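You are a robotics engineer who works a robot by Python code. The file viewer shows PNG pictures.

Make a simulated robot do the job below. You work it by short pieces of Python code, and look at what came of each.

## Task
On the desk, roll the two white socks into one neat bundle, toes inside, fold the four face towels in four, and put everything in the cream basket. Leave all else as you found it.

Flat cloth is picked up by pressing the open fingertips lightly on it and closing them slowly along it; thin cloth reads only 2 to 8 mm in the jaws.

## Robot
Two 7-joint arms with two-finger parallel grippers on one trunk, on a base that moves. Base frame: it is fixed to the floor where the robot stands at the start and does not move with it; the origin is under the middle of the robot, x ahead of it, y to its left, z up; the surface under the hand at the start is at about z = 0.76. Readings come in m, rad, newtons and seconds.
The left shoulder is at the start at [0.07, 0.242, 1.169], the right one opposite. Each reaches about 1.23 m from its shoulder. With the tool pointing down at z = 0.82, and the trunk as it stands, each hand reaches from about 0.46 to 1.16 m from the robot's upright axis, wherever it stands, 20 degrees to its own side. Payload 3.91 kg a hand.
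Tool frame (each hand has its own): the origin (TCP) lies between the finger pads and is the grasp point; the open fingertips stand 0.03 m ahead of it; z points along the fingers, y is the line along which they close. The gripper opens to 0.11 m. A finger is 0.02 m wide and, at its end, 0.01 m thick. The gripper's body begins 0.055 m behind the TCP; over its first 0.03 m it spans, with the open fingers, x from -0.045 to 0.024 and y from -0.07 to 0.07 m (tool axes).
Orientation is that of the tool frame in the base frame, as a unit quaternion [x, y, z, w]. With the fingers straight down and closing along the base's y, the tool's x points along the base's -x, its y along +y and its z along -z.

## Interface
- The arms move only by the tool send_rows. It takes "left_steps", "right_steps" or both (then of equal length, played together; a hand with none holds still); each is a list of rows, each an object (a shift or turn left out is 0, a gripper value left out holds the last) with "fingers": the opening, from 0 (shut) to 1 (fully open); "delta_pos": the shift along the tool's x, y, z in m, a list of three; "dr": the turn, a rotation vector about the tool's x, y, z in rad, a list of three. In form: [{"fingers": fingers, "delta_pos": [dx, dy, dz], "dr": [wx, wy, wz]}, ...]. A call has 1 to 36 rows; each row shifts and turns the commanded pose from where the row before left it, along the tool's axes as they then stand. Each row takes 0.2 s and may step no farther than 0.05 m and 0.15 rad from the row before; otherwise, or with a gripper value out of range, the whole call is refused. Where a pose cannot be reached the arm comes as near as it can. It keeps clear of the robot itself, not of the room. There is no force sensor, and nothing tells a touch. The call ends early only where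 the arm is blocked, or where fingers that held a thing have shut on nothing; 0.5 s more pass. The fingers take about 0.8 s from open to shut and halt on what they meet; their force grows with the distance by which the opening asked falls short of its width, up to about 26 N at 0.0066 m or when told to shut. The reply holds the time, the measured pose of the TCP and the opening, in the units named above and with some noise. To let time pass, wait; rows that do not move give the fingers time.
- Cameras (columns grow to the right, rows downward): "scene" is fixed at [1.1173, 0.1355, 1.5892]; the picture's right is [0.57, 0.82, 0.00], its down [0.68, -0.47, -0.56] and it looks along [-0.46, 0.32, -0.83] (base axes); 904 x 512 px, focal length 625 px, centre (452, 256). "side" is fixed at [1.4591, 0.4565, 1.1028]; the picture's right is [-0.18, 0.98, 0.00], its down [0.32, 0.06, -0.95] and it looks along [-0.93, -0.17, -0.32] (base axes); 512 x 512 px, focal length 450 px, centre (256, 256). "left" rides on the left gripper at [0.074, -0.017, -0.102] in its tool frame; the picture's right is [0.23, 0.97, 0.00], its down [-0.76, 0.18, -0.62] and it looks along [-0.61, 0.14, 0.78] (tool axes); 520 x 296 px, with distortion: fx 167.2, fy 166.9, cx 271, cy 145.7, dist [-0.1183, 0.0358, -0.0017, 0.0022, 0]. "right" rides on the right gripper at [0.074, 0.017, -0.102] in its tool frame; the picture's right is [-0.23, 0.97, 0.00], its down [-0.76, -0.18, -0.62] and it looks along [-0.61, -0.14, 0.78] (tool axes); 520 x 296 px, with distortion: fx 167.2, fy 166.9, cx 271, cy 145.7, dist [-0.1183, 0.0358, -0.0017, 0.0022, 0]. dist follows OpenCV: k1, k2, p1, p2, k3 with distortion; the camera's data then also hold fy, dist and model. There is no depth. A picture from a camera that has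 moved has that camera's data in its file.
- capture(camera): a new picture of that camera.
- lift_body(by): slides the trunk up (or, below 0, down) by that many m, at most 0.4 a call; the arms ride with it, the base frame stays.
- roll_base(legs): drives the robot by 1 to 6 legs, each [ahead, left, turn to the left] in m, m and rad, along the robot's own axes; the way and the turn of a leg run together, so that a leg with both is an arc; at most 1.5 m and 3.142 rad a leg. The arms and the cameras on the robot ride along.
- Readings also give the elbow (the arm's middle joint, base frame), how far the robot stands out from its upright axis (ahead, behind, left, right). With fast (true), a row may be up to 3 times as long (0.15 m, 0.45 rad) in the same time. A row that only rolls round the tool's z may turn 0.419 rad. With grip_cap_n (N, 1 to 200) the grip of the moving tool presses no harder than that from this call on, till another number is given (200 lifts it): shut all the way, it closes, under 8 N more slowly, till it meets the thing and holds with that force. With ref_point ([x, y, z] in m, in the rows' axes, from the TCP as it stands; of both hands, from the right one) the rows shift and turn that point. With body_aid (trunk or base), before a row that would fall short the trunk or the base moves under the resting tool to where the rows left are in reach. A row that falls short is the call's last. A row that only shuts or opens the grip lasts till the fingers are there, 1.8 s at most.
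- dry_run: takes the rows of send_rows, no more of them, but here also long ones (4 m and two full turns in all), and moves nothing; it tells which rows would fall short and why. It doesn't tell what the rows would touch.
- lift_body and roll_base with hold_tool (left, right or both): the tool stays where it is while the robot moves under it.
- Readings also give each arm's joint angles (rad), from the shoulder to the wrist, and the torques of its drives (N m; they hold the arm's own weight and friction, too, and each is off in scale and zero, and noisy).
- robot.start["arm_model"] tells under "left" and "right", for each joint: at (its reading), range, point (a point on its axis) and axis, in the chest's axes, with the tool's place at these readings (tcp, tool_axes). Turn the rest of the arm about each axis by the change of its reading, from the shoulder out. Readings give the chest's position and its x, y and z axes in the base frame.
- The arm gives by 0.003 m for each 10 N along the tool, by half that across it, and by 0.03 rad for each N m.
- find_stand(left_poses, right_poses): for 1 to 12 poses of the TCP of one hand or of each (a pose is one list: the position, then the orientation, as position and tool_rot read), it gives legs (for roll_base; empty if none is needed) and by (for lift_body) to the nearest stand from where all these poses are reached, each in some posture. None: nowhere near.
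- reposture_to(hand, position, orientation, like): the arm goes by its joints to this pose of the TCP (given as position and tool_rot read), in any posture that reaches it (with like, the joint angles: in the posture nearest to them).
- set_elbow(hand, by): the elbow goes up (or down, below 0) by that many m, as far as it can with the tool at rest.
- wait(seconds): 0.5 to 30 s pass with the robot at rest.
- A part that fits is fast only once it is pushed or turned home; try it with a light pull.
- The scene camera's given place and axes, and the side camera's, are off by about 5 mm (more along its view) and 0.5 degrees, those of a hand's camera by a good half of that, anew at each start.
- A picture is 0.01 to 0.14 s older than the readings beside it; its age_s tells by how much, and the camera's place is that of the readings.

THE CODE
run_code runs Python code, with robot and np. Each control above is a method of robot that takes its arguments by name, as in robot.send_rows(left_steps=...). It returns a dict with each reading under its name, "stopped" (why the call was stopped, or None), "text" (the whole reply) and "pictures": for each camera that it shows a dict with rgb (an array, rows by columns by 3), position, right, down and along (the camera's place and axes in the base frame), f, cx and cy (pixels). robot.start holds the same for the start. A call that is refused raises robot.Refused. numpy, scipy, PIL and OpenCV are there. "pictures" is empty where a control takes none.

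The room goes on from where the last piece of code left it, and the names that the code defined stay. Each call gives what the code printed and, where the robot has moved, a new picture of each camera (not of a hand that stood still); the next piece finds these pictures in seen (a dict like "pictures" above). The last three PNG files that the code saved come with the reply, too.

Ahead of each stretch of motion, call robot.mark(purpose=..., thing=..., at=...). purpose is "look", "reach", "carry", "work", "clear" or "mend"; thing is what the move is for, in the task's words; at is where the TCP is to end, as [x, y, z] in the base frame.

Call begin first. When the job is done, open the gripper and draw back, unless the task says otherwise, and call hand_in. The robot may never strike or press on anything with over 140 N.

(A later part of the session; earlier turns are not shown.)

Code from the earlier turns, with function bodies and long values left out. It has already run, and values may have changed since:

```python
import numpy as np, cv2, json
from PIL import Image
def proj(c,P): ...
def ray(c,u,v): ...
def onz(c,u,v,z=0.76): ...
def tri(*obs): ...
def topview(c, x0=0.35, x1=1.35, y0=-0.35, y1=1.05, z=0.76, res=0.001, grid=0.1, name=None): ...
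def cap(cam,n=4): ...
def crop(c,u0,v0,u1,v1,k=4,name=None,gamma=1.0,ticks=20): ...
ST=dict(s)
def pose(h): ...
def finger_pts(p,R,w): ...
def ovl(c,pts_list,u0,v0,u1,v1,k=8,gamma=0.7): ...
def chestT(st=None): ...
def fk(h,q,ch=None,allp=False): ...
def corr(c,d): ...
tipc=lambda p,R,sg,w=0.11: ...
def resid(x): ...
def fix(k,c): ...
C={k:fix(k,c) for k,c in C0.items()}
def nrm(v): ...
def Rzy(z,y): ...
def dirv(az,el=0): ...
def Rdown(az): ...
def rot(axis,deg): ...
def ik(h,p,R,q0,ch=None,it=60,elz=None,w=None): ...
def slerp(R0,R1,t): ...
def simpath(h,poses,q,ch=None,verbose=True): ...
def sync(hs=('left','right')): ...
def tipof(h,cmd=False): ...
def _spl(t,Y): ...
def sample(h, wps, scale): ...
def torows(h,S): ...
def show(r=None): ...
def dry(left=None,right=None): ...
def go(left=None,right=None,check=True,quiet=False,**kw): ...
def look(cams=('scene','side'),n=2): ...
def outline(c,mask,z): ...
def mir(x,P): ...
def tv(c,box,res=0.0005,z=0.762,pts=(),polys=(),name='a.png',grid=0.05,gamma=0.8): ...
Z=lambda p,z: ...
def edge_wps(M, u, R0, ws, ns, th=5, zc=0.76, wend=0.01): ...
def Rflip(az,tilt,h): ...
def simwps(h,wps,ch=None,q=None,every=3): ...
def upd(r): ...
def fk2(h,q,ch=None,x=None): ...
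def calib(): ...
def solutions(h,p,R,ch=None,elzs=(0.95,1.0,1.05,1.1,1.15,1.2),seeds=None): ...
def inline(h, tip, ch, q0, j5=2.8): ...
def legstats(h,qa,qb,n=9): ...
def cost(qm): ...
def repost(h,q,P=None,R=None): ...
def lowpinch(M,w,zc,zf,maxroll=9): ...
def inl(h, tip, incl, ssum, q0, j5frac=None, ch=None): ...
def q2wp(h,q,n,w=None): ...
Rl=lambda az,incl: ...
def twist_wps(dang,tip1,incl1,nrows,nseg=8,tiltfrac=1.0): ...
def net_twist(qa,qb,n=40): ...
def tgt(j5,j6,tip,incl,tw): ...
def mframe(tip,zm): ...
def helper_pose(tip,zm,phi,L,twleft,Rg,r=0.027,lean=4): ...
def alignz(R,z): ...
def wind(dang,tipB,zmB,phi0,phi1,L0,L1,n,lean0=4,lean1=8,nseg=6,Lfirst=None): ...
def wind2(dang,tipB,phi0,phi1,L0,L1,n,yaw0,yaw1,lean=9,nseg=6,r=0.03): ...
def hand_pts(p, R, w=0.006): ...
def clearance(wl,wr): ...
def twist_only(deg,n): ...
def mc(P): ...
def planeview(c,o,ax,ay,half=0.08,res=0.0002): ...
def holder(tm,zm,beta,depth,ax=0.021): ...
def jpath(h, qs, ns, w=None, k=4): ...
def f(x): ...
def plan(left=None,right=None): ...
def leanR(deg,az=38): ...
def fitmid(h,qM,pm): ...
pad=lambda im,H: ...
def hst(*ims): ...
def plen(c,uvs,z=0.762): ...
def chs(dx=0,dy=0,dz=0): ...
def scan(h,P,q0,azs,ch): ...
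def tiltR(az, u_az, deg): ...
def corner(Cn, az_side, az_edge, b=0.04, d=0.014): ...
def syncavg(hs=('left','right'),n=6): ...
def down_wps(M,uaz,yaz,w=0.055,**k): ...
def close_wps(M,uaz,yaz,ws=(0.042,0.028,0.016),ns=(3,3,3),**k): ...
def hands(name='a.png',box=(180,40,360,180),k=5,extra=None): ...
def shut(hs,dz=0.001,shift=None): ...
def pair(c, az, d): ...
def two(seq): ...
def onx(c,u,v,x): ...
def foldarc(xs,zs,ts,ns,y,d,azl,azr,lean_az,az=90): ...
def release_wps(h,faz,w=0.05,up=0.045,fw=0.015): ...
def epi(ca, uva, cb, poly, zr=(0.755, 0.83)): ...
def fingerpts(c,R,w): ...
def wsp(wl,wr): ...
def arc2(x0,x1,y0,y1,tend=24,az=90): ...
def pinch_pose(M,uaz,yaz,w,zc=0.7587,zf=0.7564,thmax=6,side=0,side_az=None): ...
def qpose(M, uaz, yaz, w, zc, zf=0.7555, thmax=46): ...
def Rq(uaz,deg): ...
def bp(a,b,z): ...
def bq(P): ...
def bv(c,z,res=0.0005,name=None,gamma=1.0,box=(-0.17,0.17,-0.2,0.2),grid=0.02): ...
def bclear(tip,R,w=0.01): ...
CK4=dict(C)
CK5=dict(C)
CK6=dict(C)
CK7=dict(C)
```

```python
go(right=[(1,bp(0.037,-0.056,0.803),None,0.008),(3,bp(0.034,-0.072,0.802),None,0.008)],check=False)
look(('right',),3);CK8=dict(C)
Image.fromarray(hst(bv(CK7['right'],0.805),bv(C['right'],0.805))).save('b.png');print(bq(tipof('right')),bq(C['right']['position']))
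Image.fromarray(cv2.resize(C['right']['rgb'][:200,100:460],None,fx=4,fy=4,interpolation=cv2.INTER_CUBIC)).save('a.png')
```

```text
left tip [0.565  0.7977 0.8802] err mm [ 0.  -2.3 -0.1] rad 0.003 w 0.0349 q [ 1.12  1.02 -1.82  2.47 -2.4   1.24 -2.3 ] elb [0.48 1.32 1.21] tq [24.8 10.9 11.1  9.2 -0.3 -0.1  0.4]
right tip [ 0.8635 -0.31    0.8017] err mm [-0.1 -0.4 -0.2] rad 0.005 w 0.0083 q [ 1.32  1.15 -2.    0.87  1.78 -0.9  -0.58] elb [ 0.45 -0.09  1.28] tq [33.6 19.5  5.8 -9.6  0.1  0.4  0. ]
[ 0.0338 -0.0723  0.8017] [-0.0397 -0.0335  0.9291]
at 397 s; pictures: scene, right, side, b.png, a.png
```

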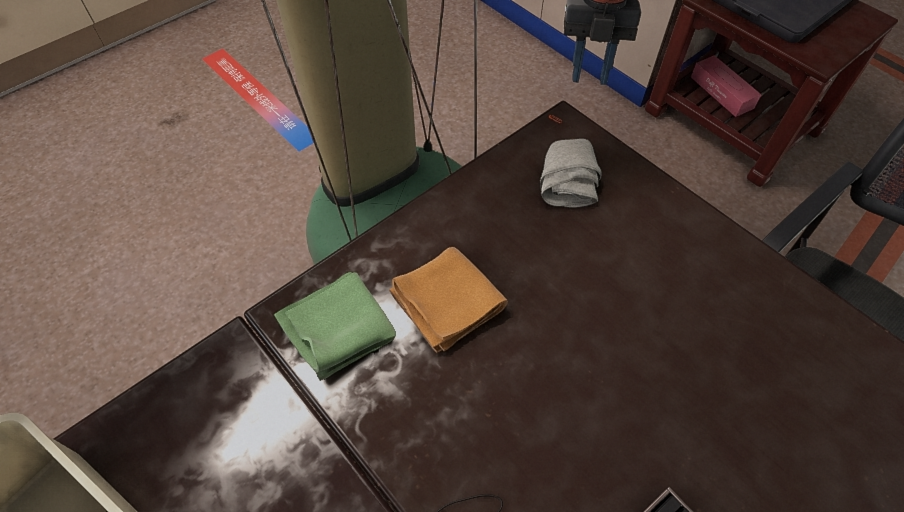

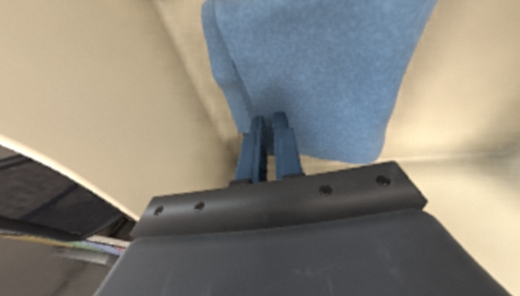

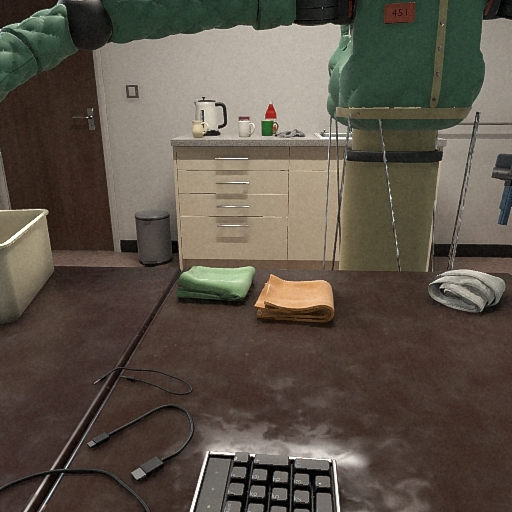

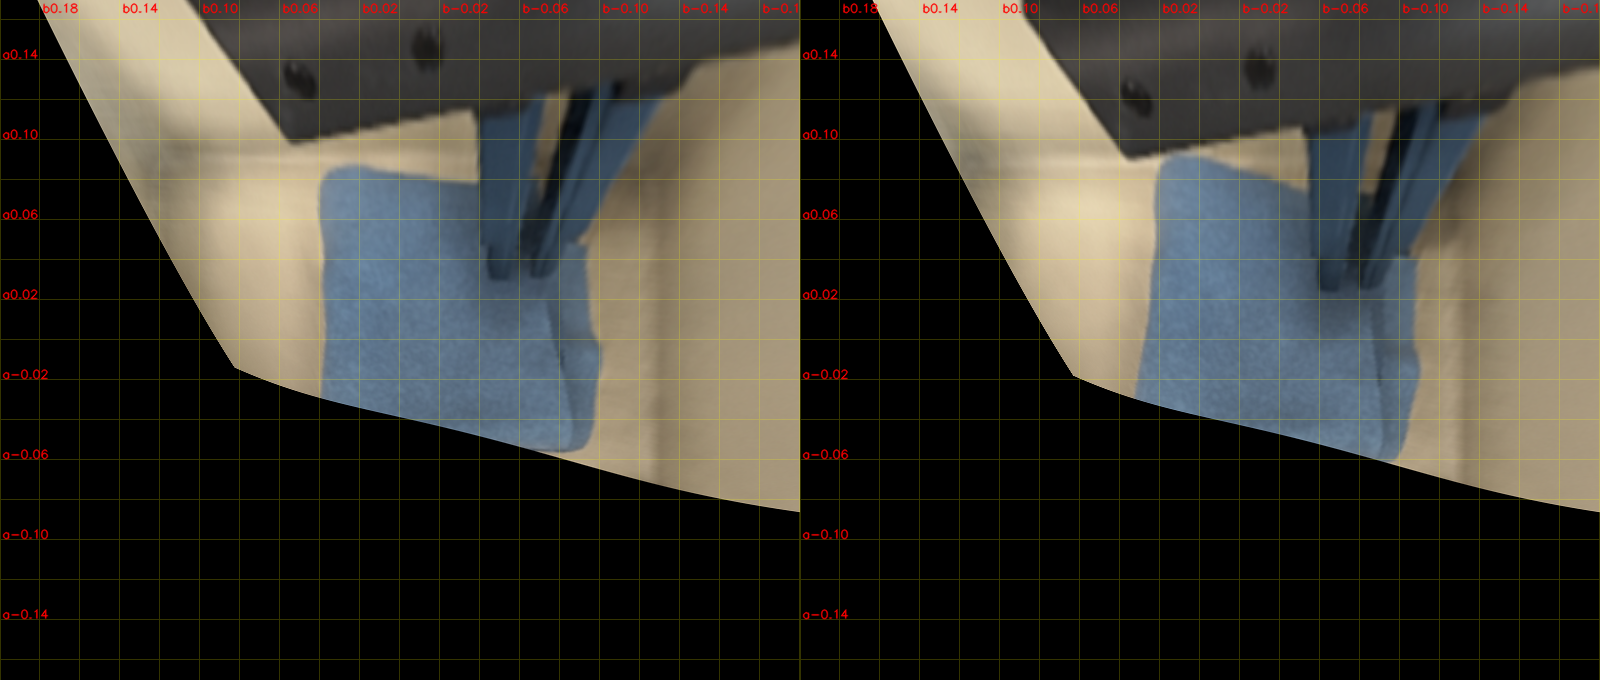

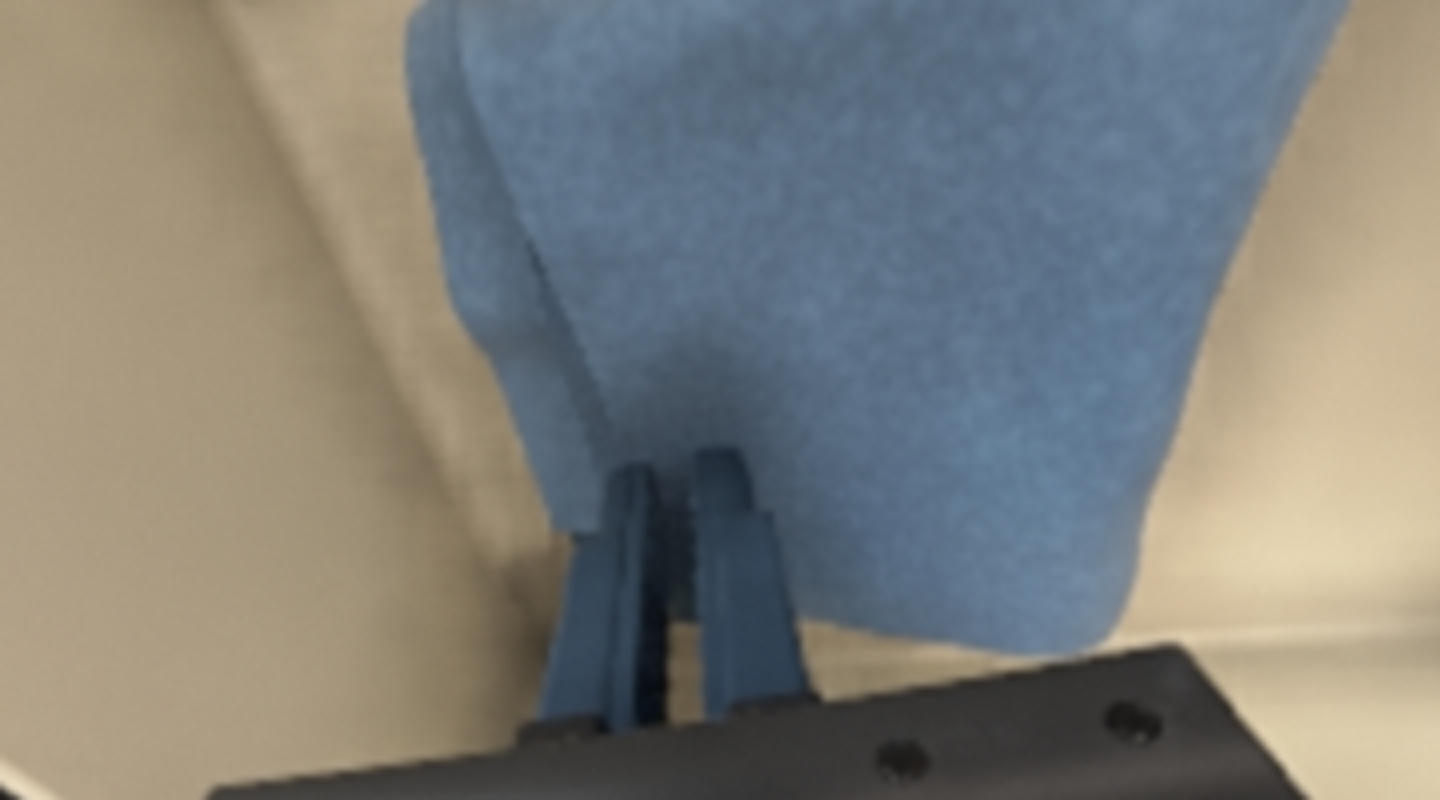

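```python
robot.mark(purpose='clear',thing='blue face towel',at=list(map(float,bp(0.0,-0.03,0.99))))
go(right=[(2,bp(0.033,-0.072,0.83),None,0.008),(4,bp(0.0,-0.04,0.96),Rq(106,14),0.05)],check=False)
look(('right','scene','side'),4);CK9=dict(C)
Image.fromarray(hst(bv(C['right'],0.79),bv(C['right'],0.81))).save('b.png');print(bq(tipof('right')),bq(C['right']['position']))
Image.fromarray(cv2.resize(C['right']['rgb'][:160,170:390],None,fx=6,fy=6,interpolation=cv2.INTER_CUBIC)).save('a.png')
```

```text
left tip [0.565  0.7979 0.8801] err mm [ 0.  -2.1 -0.2] rad 0.003 w 0.0349 q [ 1.12  1.02 -1.82  2.46 -2.4   1.24 -2.3 ] elb [0.48 1.32 1.21] tq [25.6  8.9 12.3  7.4 -0.2 -0.   0.4]
right tip [ 0.8208 -0.2905  0.9601] err mm [-0.2 -0.3  0.1] rad 0.006 w 0.0501 q [ 1.65  1.4  -2.03  1.28  1.45 -1.12 -0.31] elb [ 0.34 -0.14  1.35] tq [25.1 -1.6 11.6 -5.1  0.1  0.4 -0.1]
[-3.000e-04 -4.000e-02  9.601e-01] [-0.0713  0.0107  1.0844]
at 399 s; pictures: scene, right, side, b.png, a.png
```

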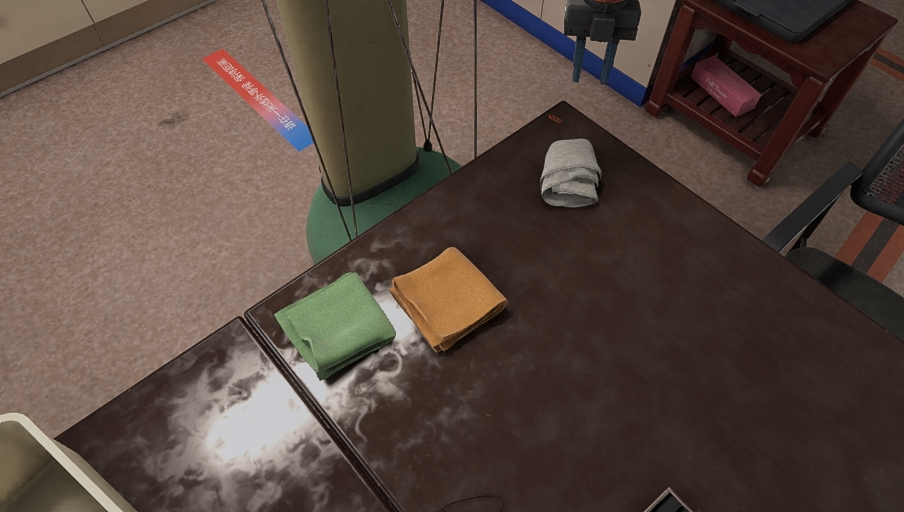

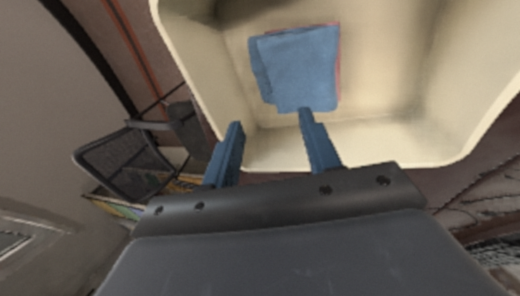

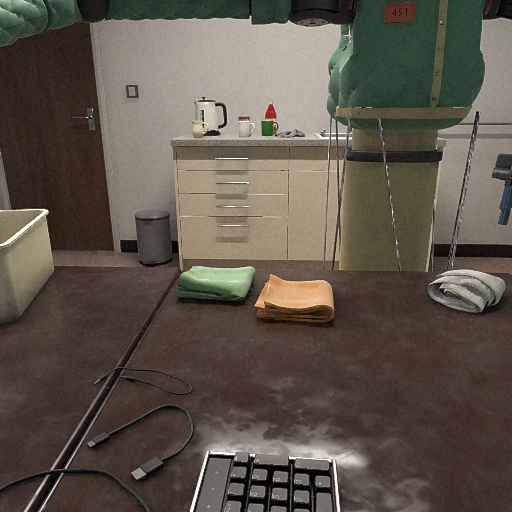

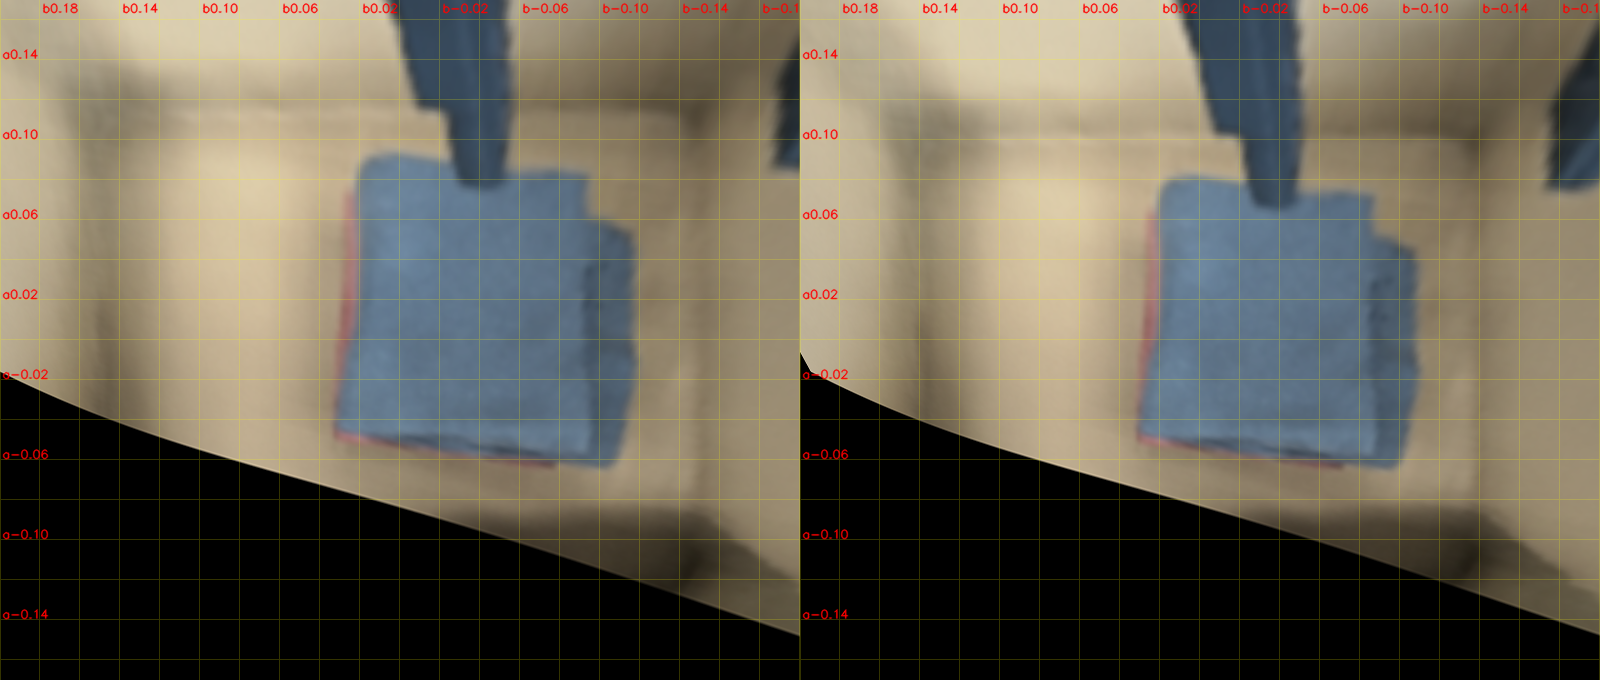

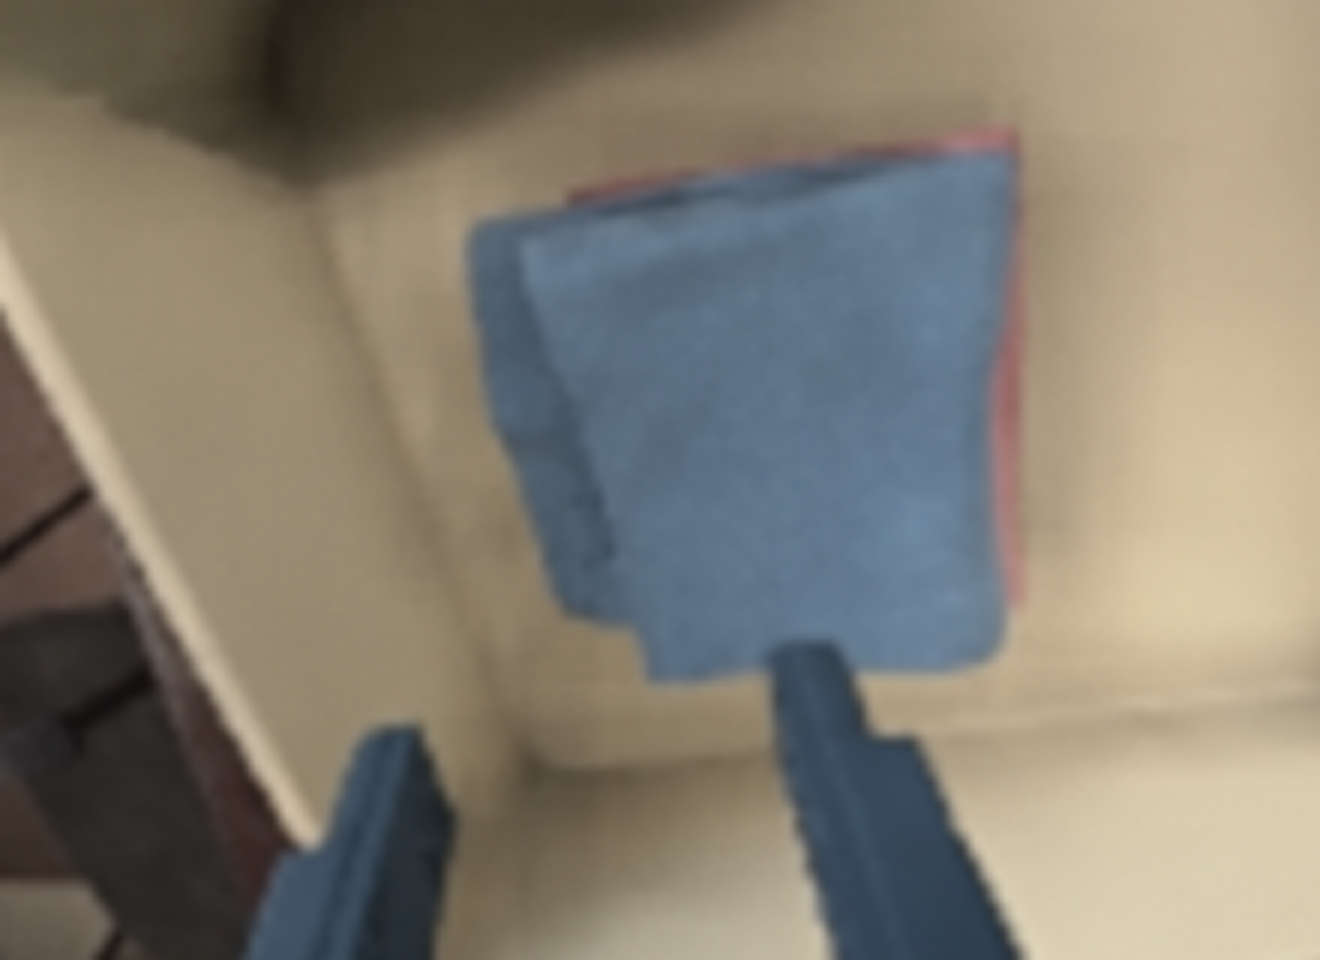

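```python
sync(['right'])
M=[0.721,0.416];UA=93.5
c0,R0=qpose(M,UA,UA,0.066,0.7812,0.7597)
robot.mark(purpose='reach',thing='orange face towel',at=list(map(float,c0-0.03*R0[:,2])))
go(right=[(8,[0.77,0.10,0.97],Rq(100,16),0.062),(7,c0+[0.003,-0.02,0.075],R0,0.066),(3,c0+[0,0,0.022],R0,0.066)])
sync(['right'])
go(right=[(3,c0,R0,0.066)],check=False)
look(('scene','right','side'),3)
Image.fromarray(hst(crop(C['side'],230,230,380,340,k=6,gamma=0.8,ticks=0),crop(C['right'],160,0,400,180,k=4,gamma=0.8,ticks=0))).save('a.png')
print(np.round(fingerpts(tipof('right'),pose('right')[1],ST['right_grip_width']),4)[::2])
```

```text
dry 21 rows: every row is in reach
left tip [0.5651 0.7996 0.88  ] err mm [ 0.  -0.4 -0.4] rad 0.002 w 0.0349 q [ 1.12  1.02 -1.82  2.47 -2.4   1.25 -2.3 ] elb [0.48 1.31 1.21] tq [25.2 10.2 10.1  9.  -0.3 -0.   0.5]
right tip [0.7211 0.4459 0.7886] err mm [ 1.9 -1.5 -5.3] rad 0.010 w 0.0671 q [ 1.34  0.68 -2.04  2.    1.05 -1.4   1.44] elb [0.63 0.08 1.24] tq [39.6  8.   9.   4.5  0.5  0.  -0.1]
left tip [0.565  0.7996 0.8801] err mm [-0.1 -0.4 -0.3] rad 0.002 w 0.0349 q [ 1.12  1.02 -1.82  2.47 -2.4   1.25 -2.3 ] elb [0.48 1.31 1.21] tq [25.  10.6 11.8  9.  -0.3 -0.1  0.3]
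right tip [0.7189 0.4481 0.7725] err mm [-0.   0.5  0.7] rad 0.004 w 0.0671 q [ 1.32  0.67 -2.04  1.97  1.04 -1.38  1.44] elb [0.63 0.08 1.23] tq [38.1  6.4  8.5  4.5  0.2 -0.1  0.1]
[[0.7308 0.4165 0.7821]
 [0.7314 0.407  0.7849]
 [0.727  0.4807 0.763 ]
 [0.7265 0.4903 0.7601]]
at 405 s; pictures: scene, right, side, a.png
```

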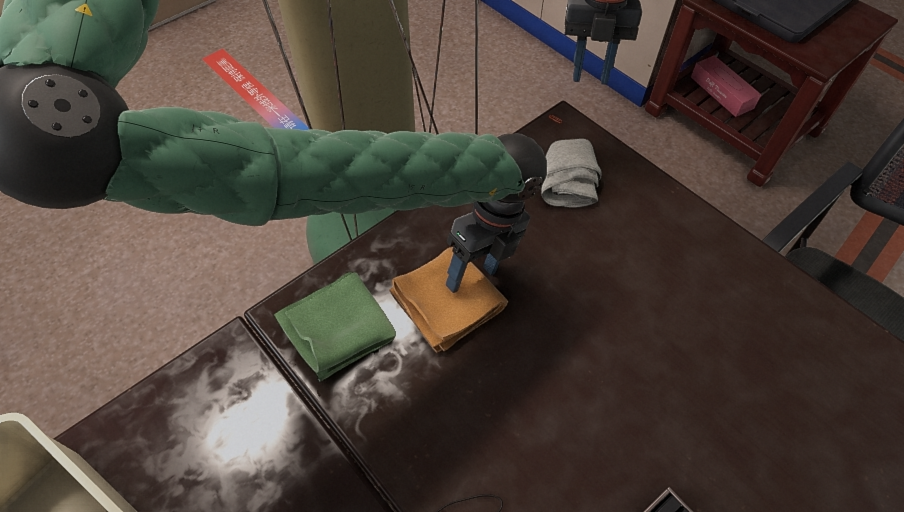

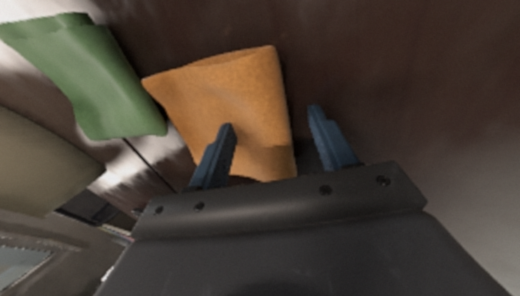

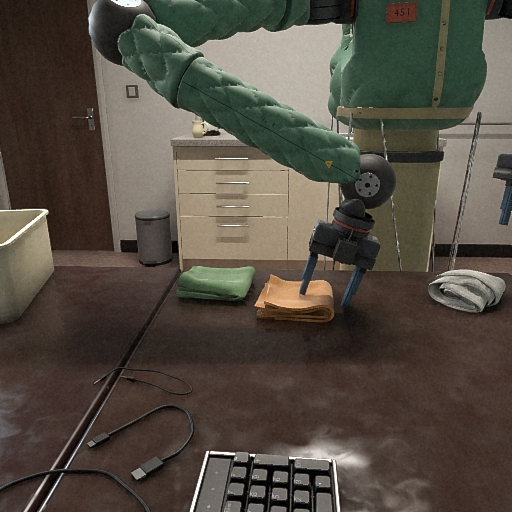

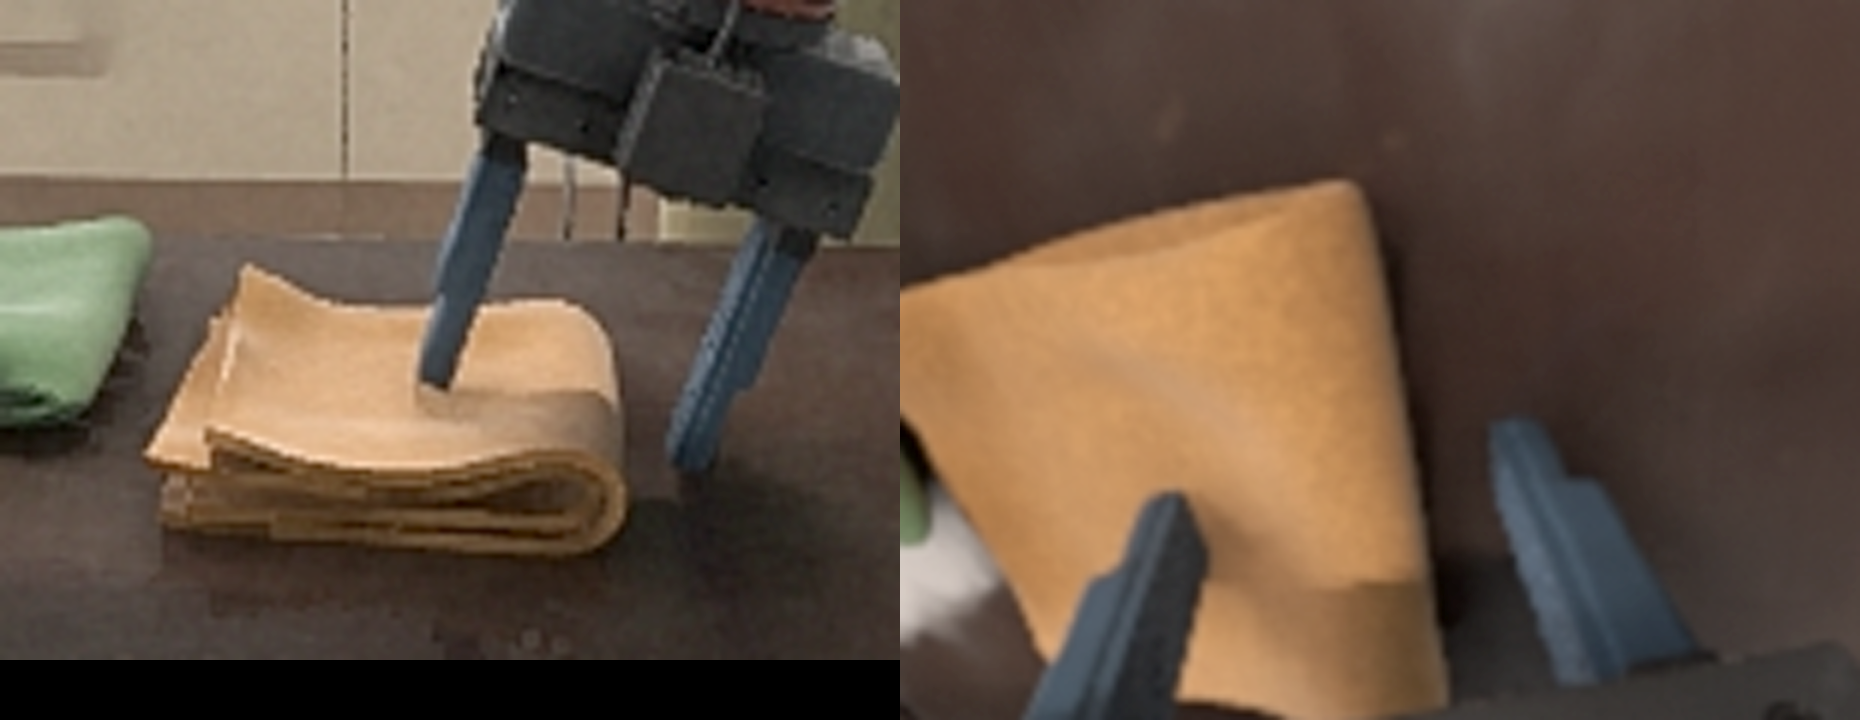

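```python
robot.mark(purpose='work',thing='orange face towel',at=[0.719,0.445,0.795])
try:
    go(right=[(n,*qpose(M,UA,UA,w,zc,0.7598),w) for n,w,zc in((2,0.056,0.776),(3,0.042,0.7755),(3,0.031,0.7765),(3,0.022,0.7795))],grip_cap_n=14)
    print(np.round(fingerpts(tipof('right'),pose('right')[1],ST['right_grip_width']),4)[::2])
    p=tipof('right',True)
    go(right=[(1,p+[0,-0.001,0.001],None,0.0),(3,p+[0,-0.001,0.002],None,0.0)],check=False)
except RuntimeError as e: print(e)
look(('scene','right','side'),3)
Image.fromarray(hst(crop(C['side'],230,230,380,340,k=6,gamma=0.8,ticks=0),crop(C['right'],160,0,400,180,k=4,gamma=0.8,ticks=0))).save('a.png')
print(np.round(fingerpts(tipof('right'),pose('right')[1],ST['right_grip_width']),4)[::2])
```

```text
dry 11 rows: every row is in reach
left tip [0.565  0.7996 0.8801] err mm [-0.1 -0.4 -0.3] rad 0.002 w 0.0349 q [ 1.12  1.02 -1.82  2.47 -2.4   1.25 -2.29] elb [0.48 1.31 1.21] tq [23.9  9.6 11.9  8.4 -0.4  0.   0.6]
right tip [0.7204 0.4249 0.7733] err mm [0.1 0.2 0.6] rad 0.006 w 0.0218 q [ 1.34  0.53 -2.14  1.9   1.06 -1.68  1.52] elb [0.67 0.14 1.23] tq [40.6  5.1  8.4  4.4  0.4 -0.3  0. ]
[[0.7309 0.4169 0.78  ]
 [0.7314 0.409  0.7861]
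 [0.7298 0.434  0.7666]
 [0.7293 0.4419 0.7604]]
left tip [0.5651 0.7997 0.88  ] err mm [ 0.  -0.3 -0.4] rad 0.002 w 0.0349 q [ 1.12  1.02 -1.82  2.47 -2.4   1.25 -2.3 ] elb [0.48 1.31 1.21] tq [25.2 11.6 11.8  7.6 -0.1 -0.1  0.5]
right tip [0.7203 0.4245 0.7755] err mm [0.1 0.8 0.8] rad 0.008 w 0.0133 q [ 1.34  0.53 -2.14  1.9   1.06 -1.68  1.52] elb [0.67 0.14 1.23] tq [40.4  7.2  7.7  4.8  0.5 -0.2 -0.1]
[[0.7306 0.4198 0.7796]
 [0.7311 0.412  0.7857]
 [0.7299 0.4303 0.7714]
 [0.7294 0.4382 0.7652]]
at 409 s; pictures: scene, right, side, a.png
```

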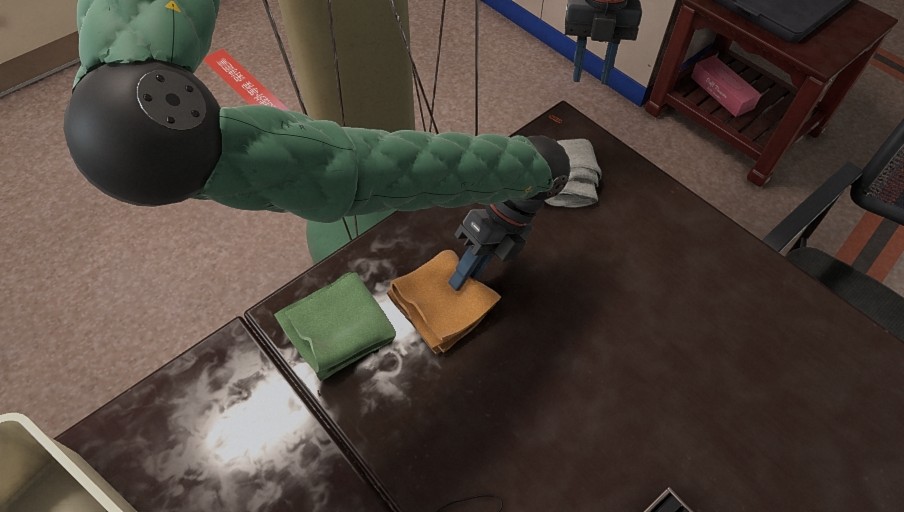

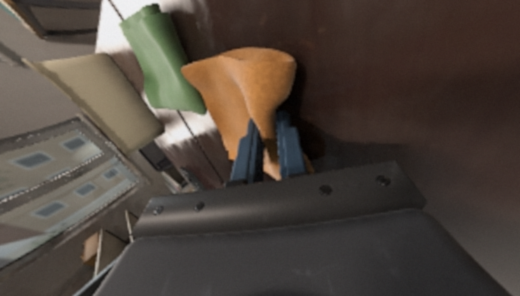

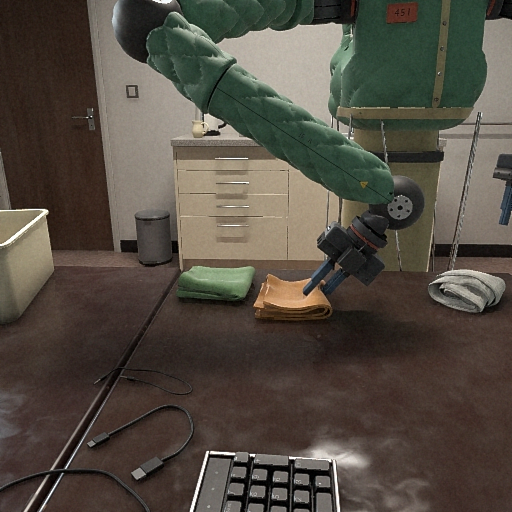

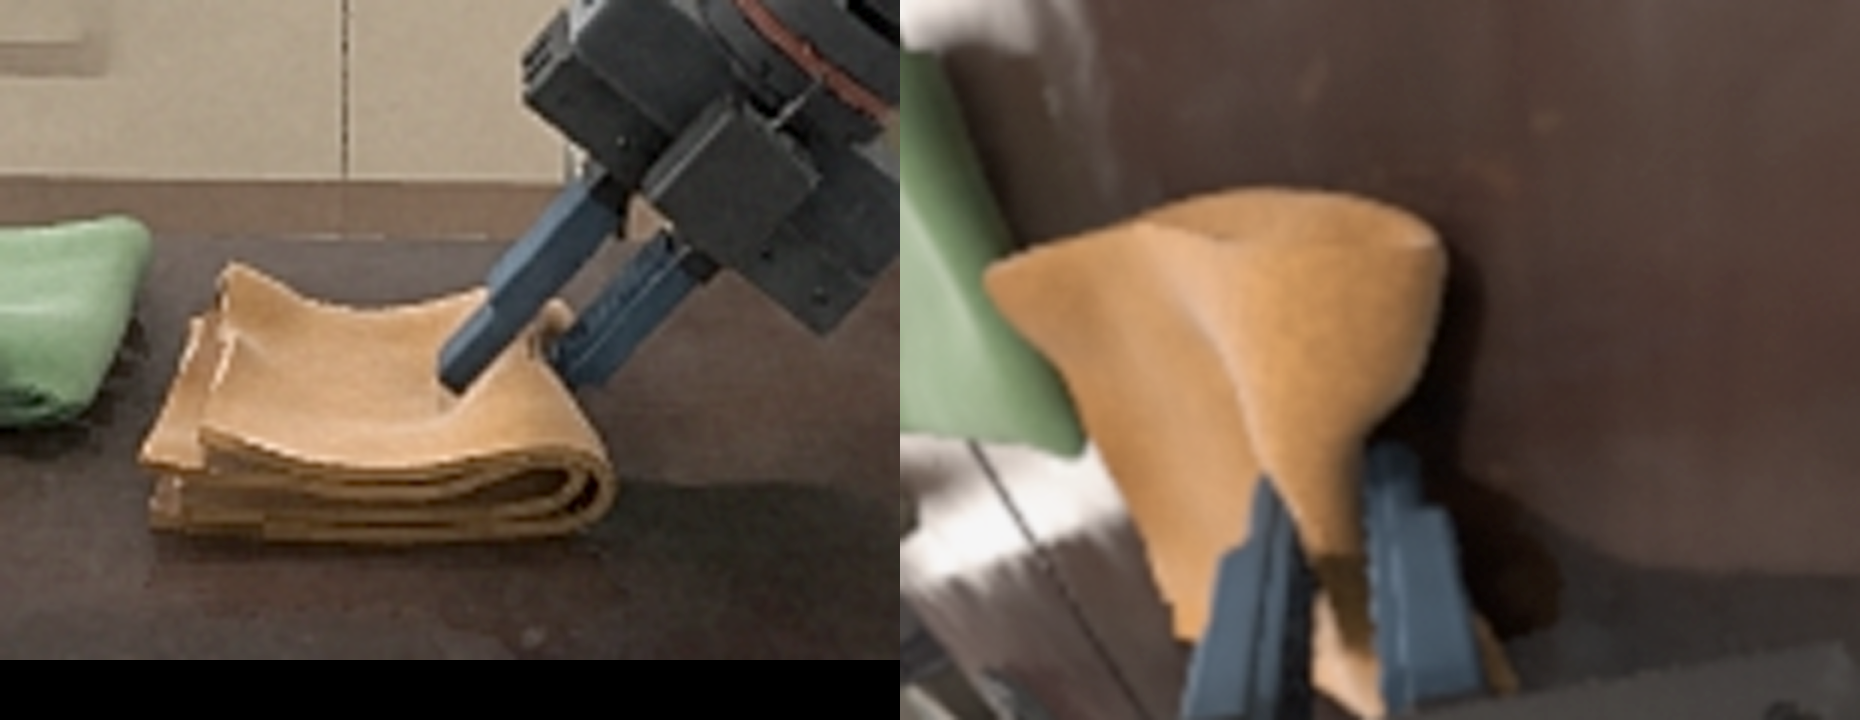

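```python
robot.mark(purpose='carry',thing='orange face towel',at=list(map(float,bp(0.01,-0.09,1.08))))
p=tipof('right',True)
go(right=[(3,p+[0,-0.002,0.04],Rq(UA,34),None),(4,p+[0.003,-0.015,0.125],Rq(UA,25),None),(5,[0.75,0.28,1.02],Rq(97,22),None)])
look(('scene','right','side'),3)
uv=proj(C['side'],tipof('right')).astype(int);o=np.array([uv[0]-70,uv[1]-40]);a=crop(C['side'],max(uv[0]-60,0),uv[1]-35,uv[0]+60,uv[1]+95,k=7,gamma=0.8,ticks=10)
Image.fromarray(hst(a,crop(C['right'],180,0,380,180,k=5,gamma=0.8,ticks=10))).save('a.png');CA=dict(C);print(uv)
```

```text
dry 12 rows: every row is in reach
left tip [0.565  0.7985 0.8802] err mm [-0.1 -1.5 -0.2] rad 0.002 w 0.0349 q [ 1.11  1.01 -1.83  2.46 -2.41  1.24 -2.3 ] elb [0.48 1.31 1.22] tq [26.7  9.4 11.9  8.5  0.  -0.2  0.2]
right tip [0.7499 0.2802 1.0201] err mm [0.2 0.2 0.1] rad 0.008 w 0.013 q [ 1.68  1.04 -1.99  2.19  1.23 -1.61  1.08] elb [ 0.51 -0.06  1.38] tq [32.8 -0.6 10.4  0.3  0.2  0.1 -0. ]
[223 157]
at 413 s; pictures: scene, right, side, a.png
```

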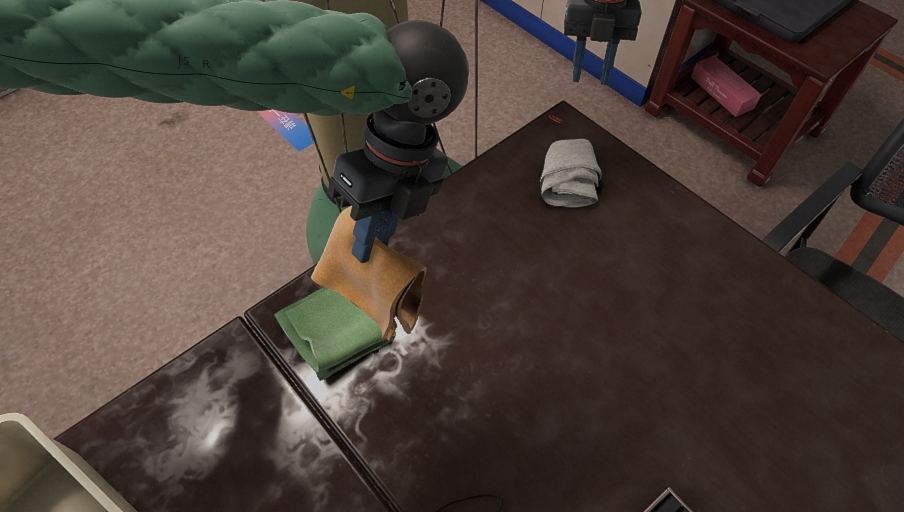

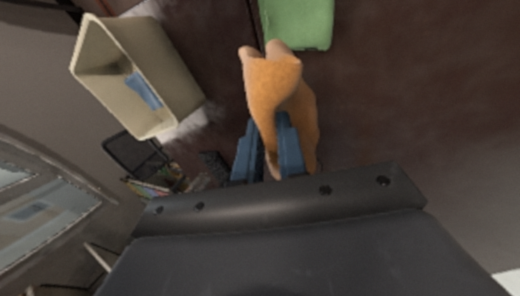

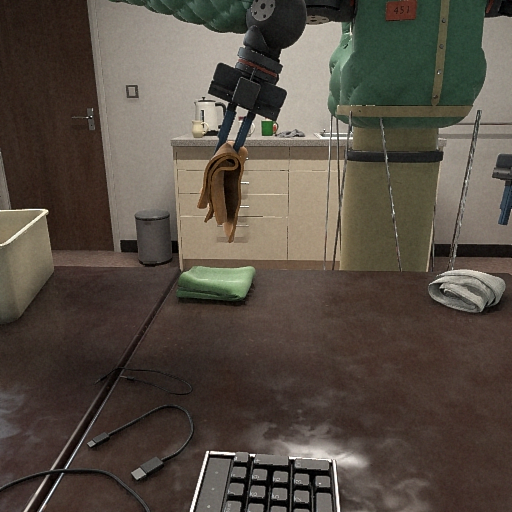

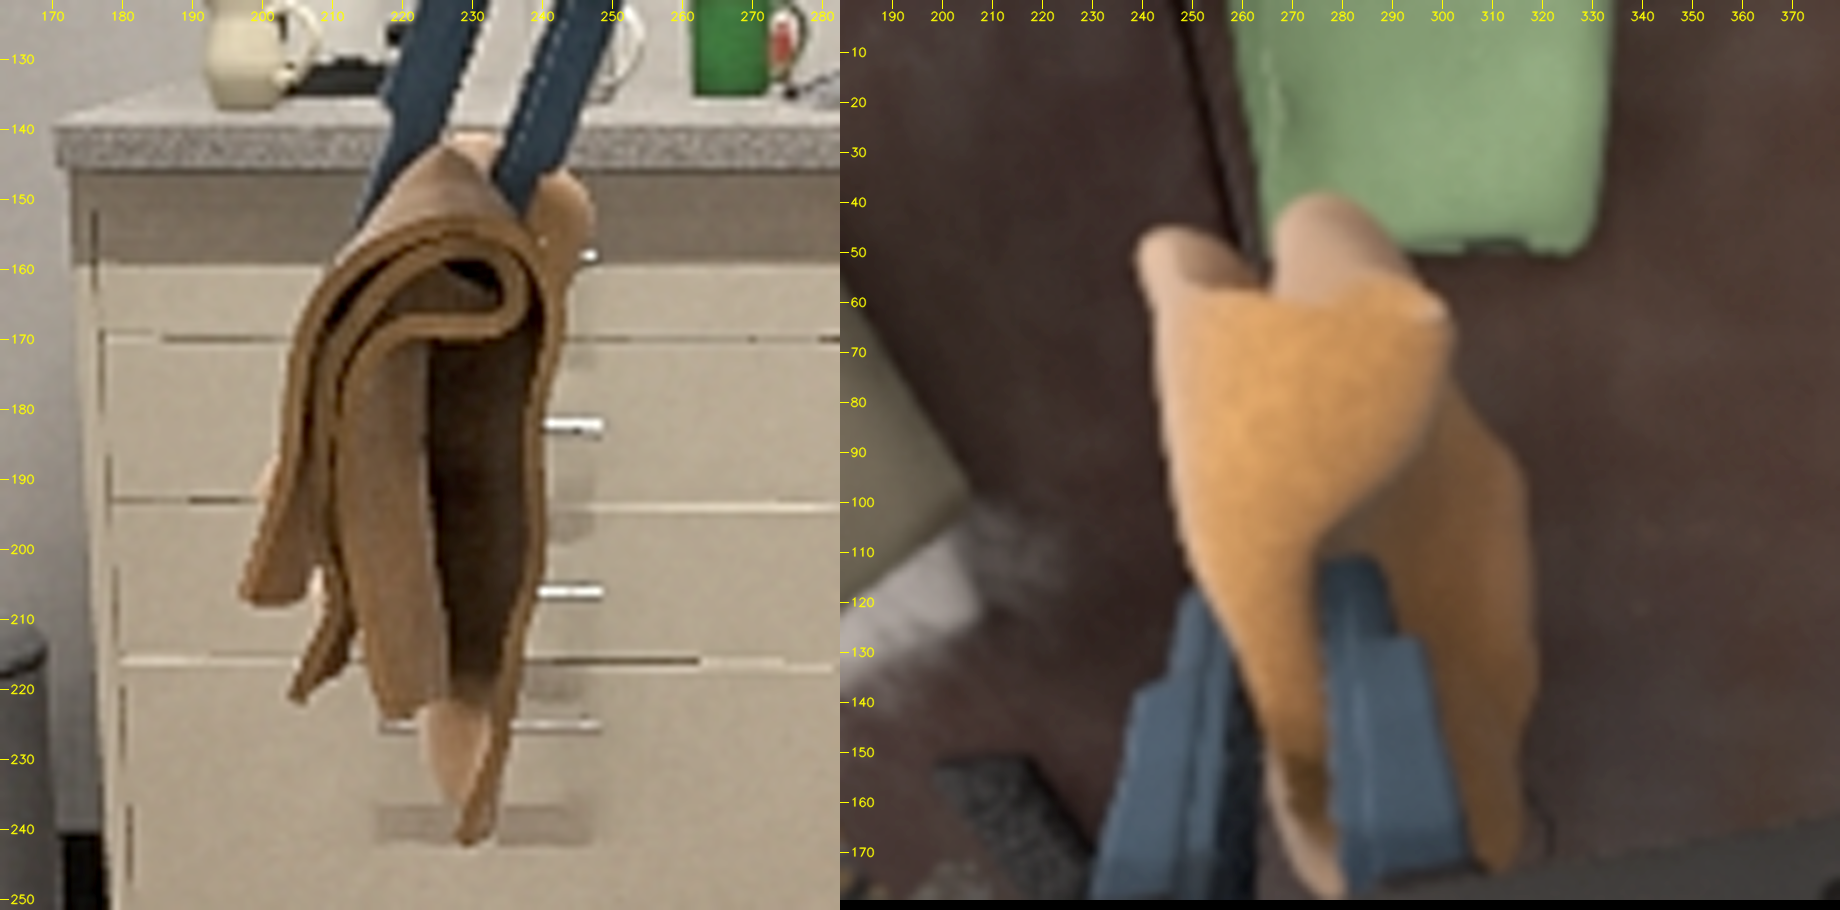

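```python
print(np.round(onx(CA['side'],230,242,0.815),3),np.round(onx(CA['side'],229,236,0.69),3))
sa=lambda b_: 0.008+0.096*(b_+0.04)
go(right=[(8,[0.80,-0.02,1.055],Rq(102,20),None),(7,bp(0.005,-0.07,1.045),Rq(103.5,19),None),(4,bp(sa(-0.105),-0.105,0.985),Rq(103.5,21),None),(2,bp(sa(-0.11),-0.11,0.948),Rq(103.5,22),None)])
look(('right',),4);CK2=dict(C)
Image.fromarray(cv2.resize(C['right']['rgb'][:200,100:460],None,fx=4,fy=4,interpolation=cv2.INTER_CUBIC)).save('a.png')
Image.fromarray(hst(bv(C['right'],0.805),bv(C['right'],0.83))).save('b.png');print(bq(tipof('right')),bq(C['right']['position']))
```

```text
[0.815 0.303 0.9  ] [0.69  0.272 0.872]
dry 22 rows: every row is in reach
left tip [0.5652 0.7979 0.8803] err mm [ 0.1 -2.2 -0.1] rad 0.004 w 0.0349 q [ 1.11  1.02 -1.83  2.46 -2.41  1.24 -2.3 ] elb [0.48 1.32 1.22] tq [25.3 11.  10.2  9.3 -0.3 -0.2  0.4]
right tip [ 0.8464 -0.3557  0.946 ] err mm [ 1.4  0.4 -1.9] rad 0.005 w 0.0129 q [ 1.59  1.31 -2.06  1.11  1.4  -1.01 -0.29] elb [ 0.38 -0.13  1.35] tq [29.3  3.1  8.4 -7.3 -0.   0.2  0. ]
[ 0.0027 -0.11    0.946 ] [-0.0645 -0.0397  1.0628]
at 419 s; pictures: scene, right, side, a.png, b.png
```

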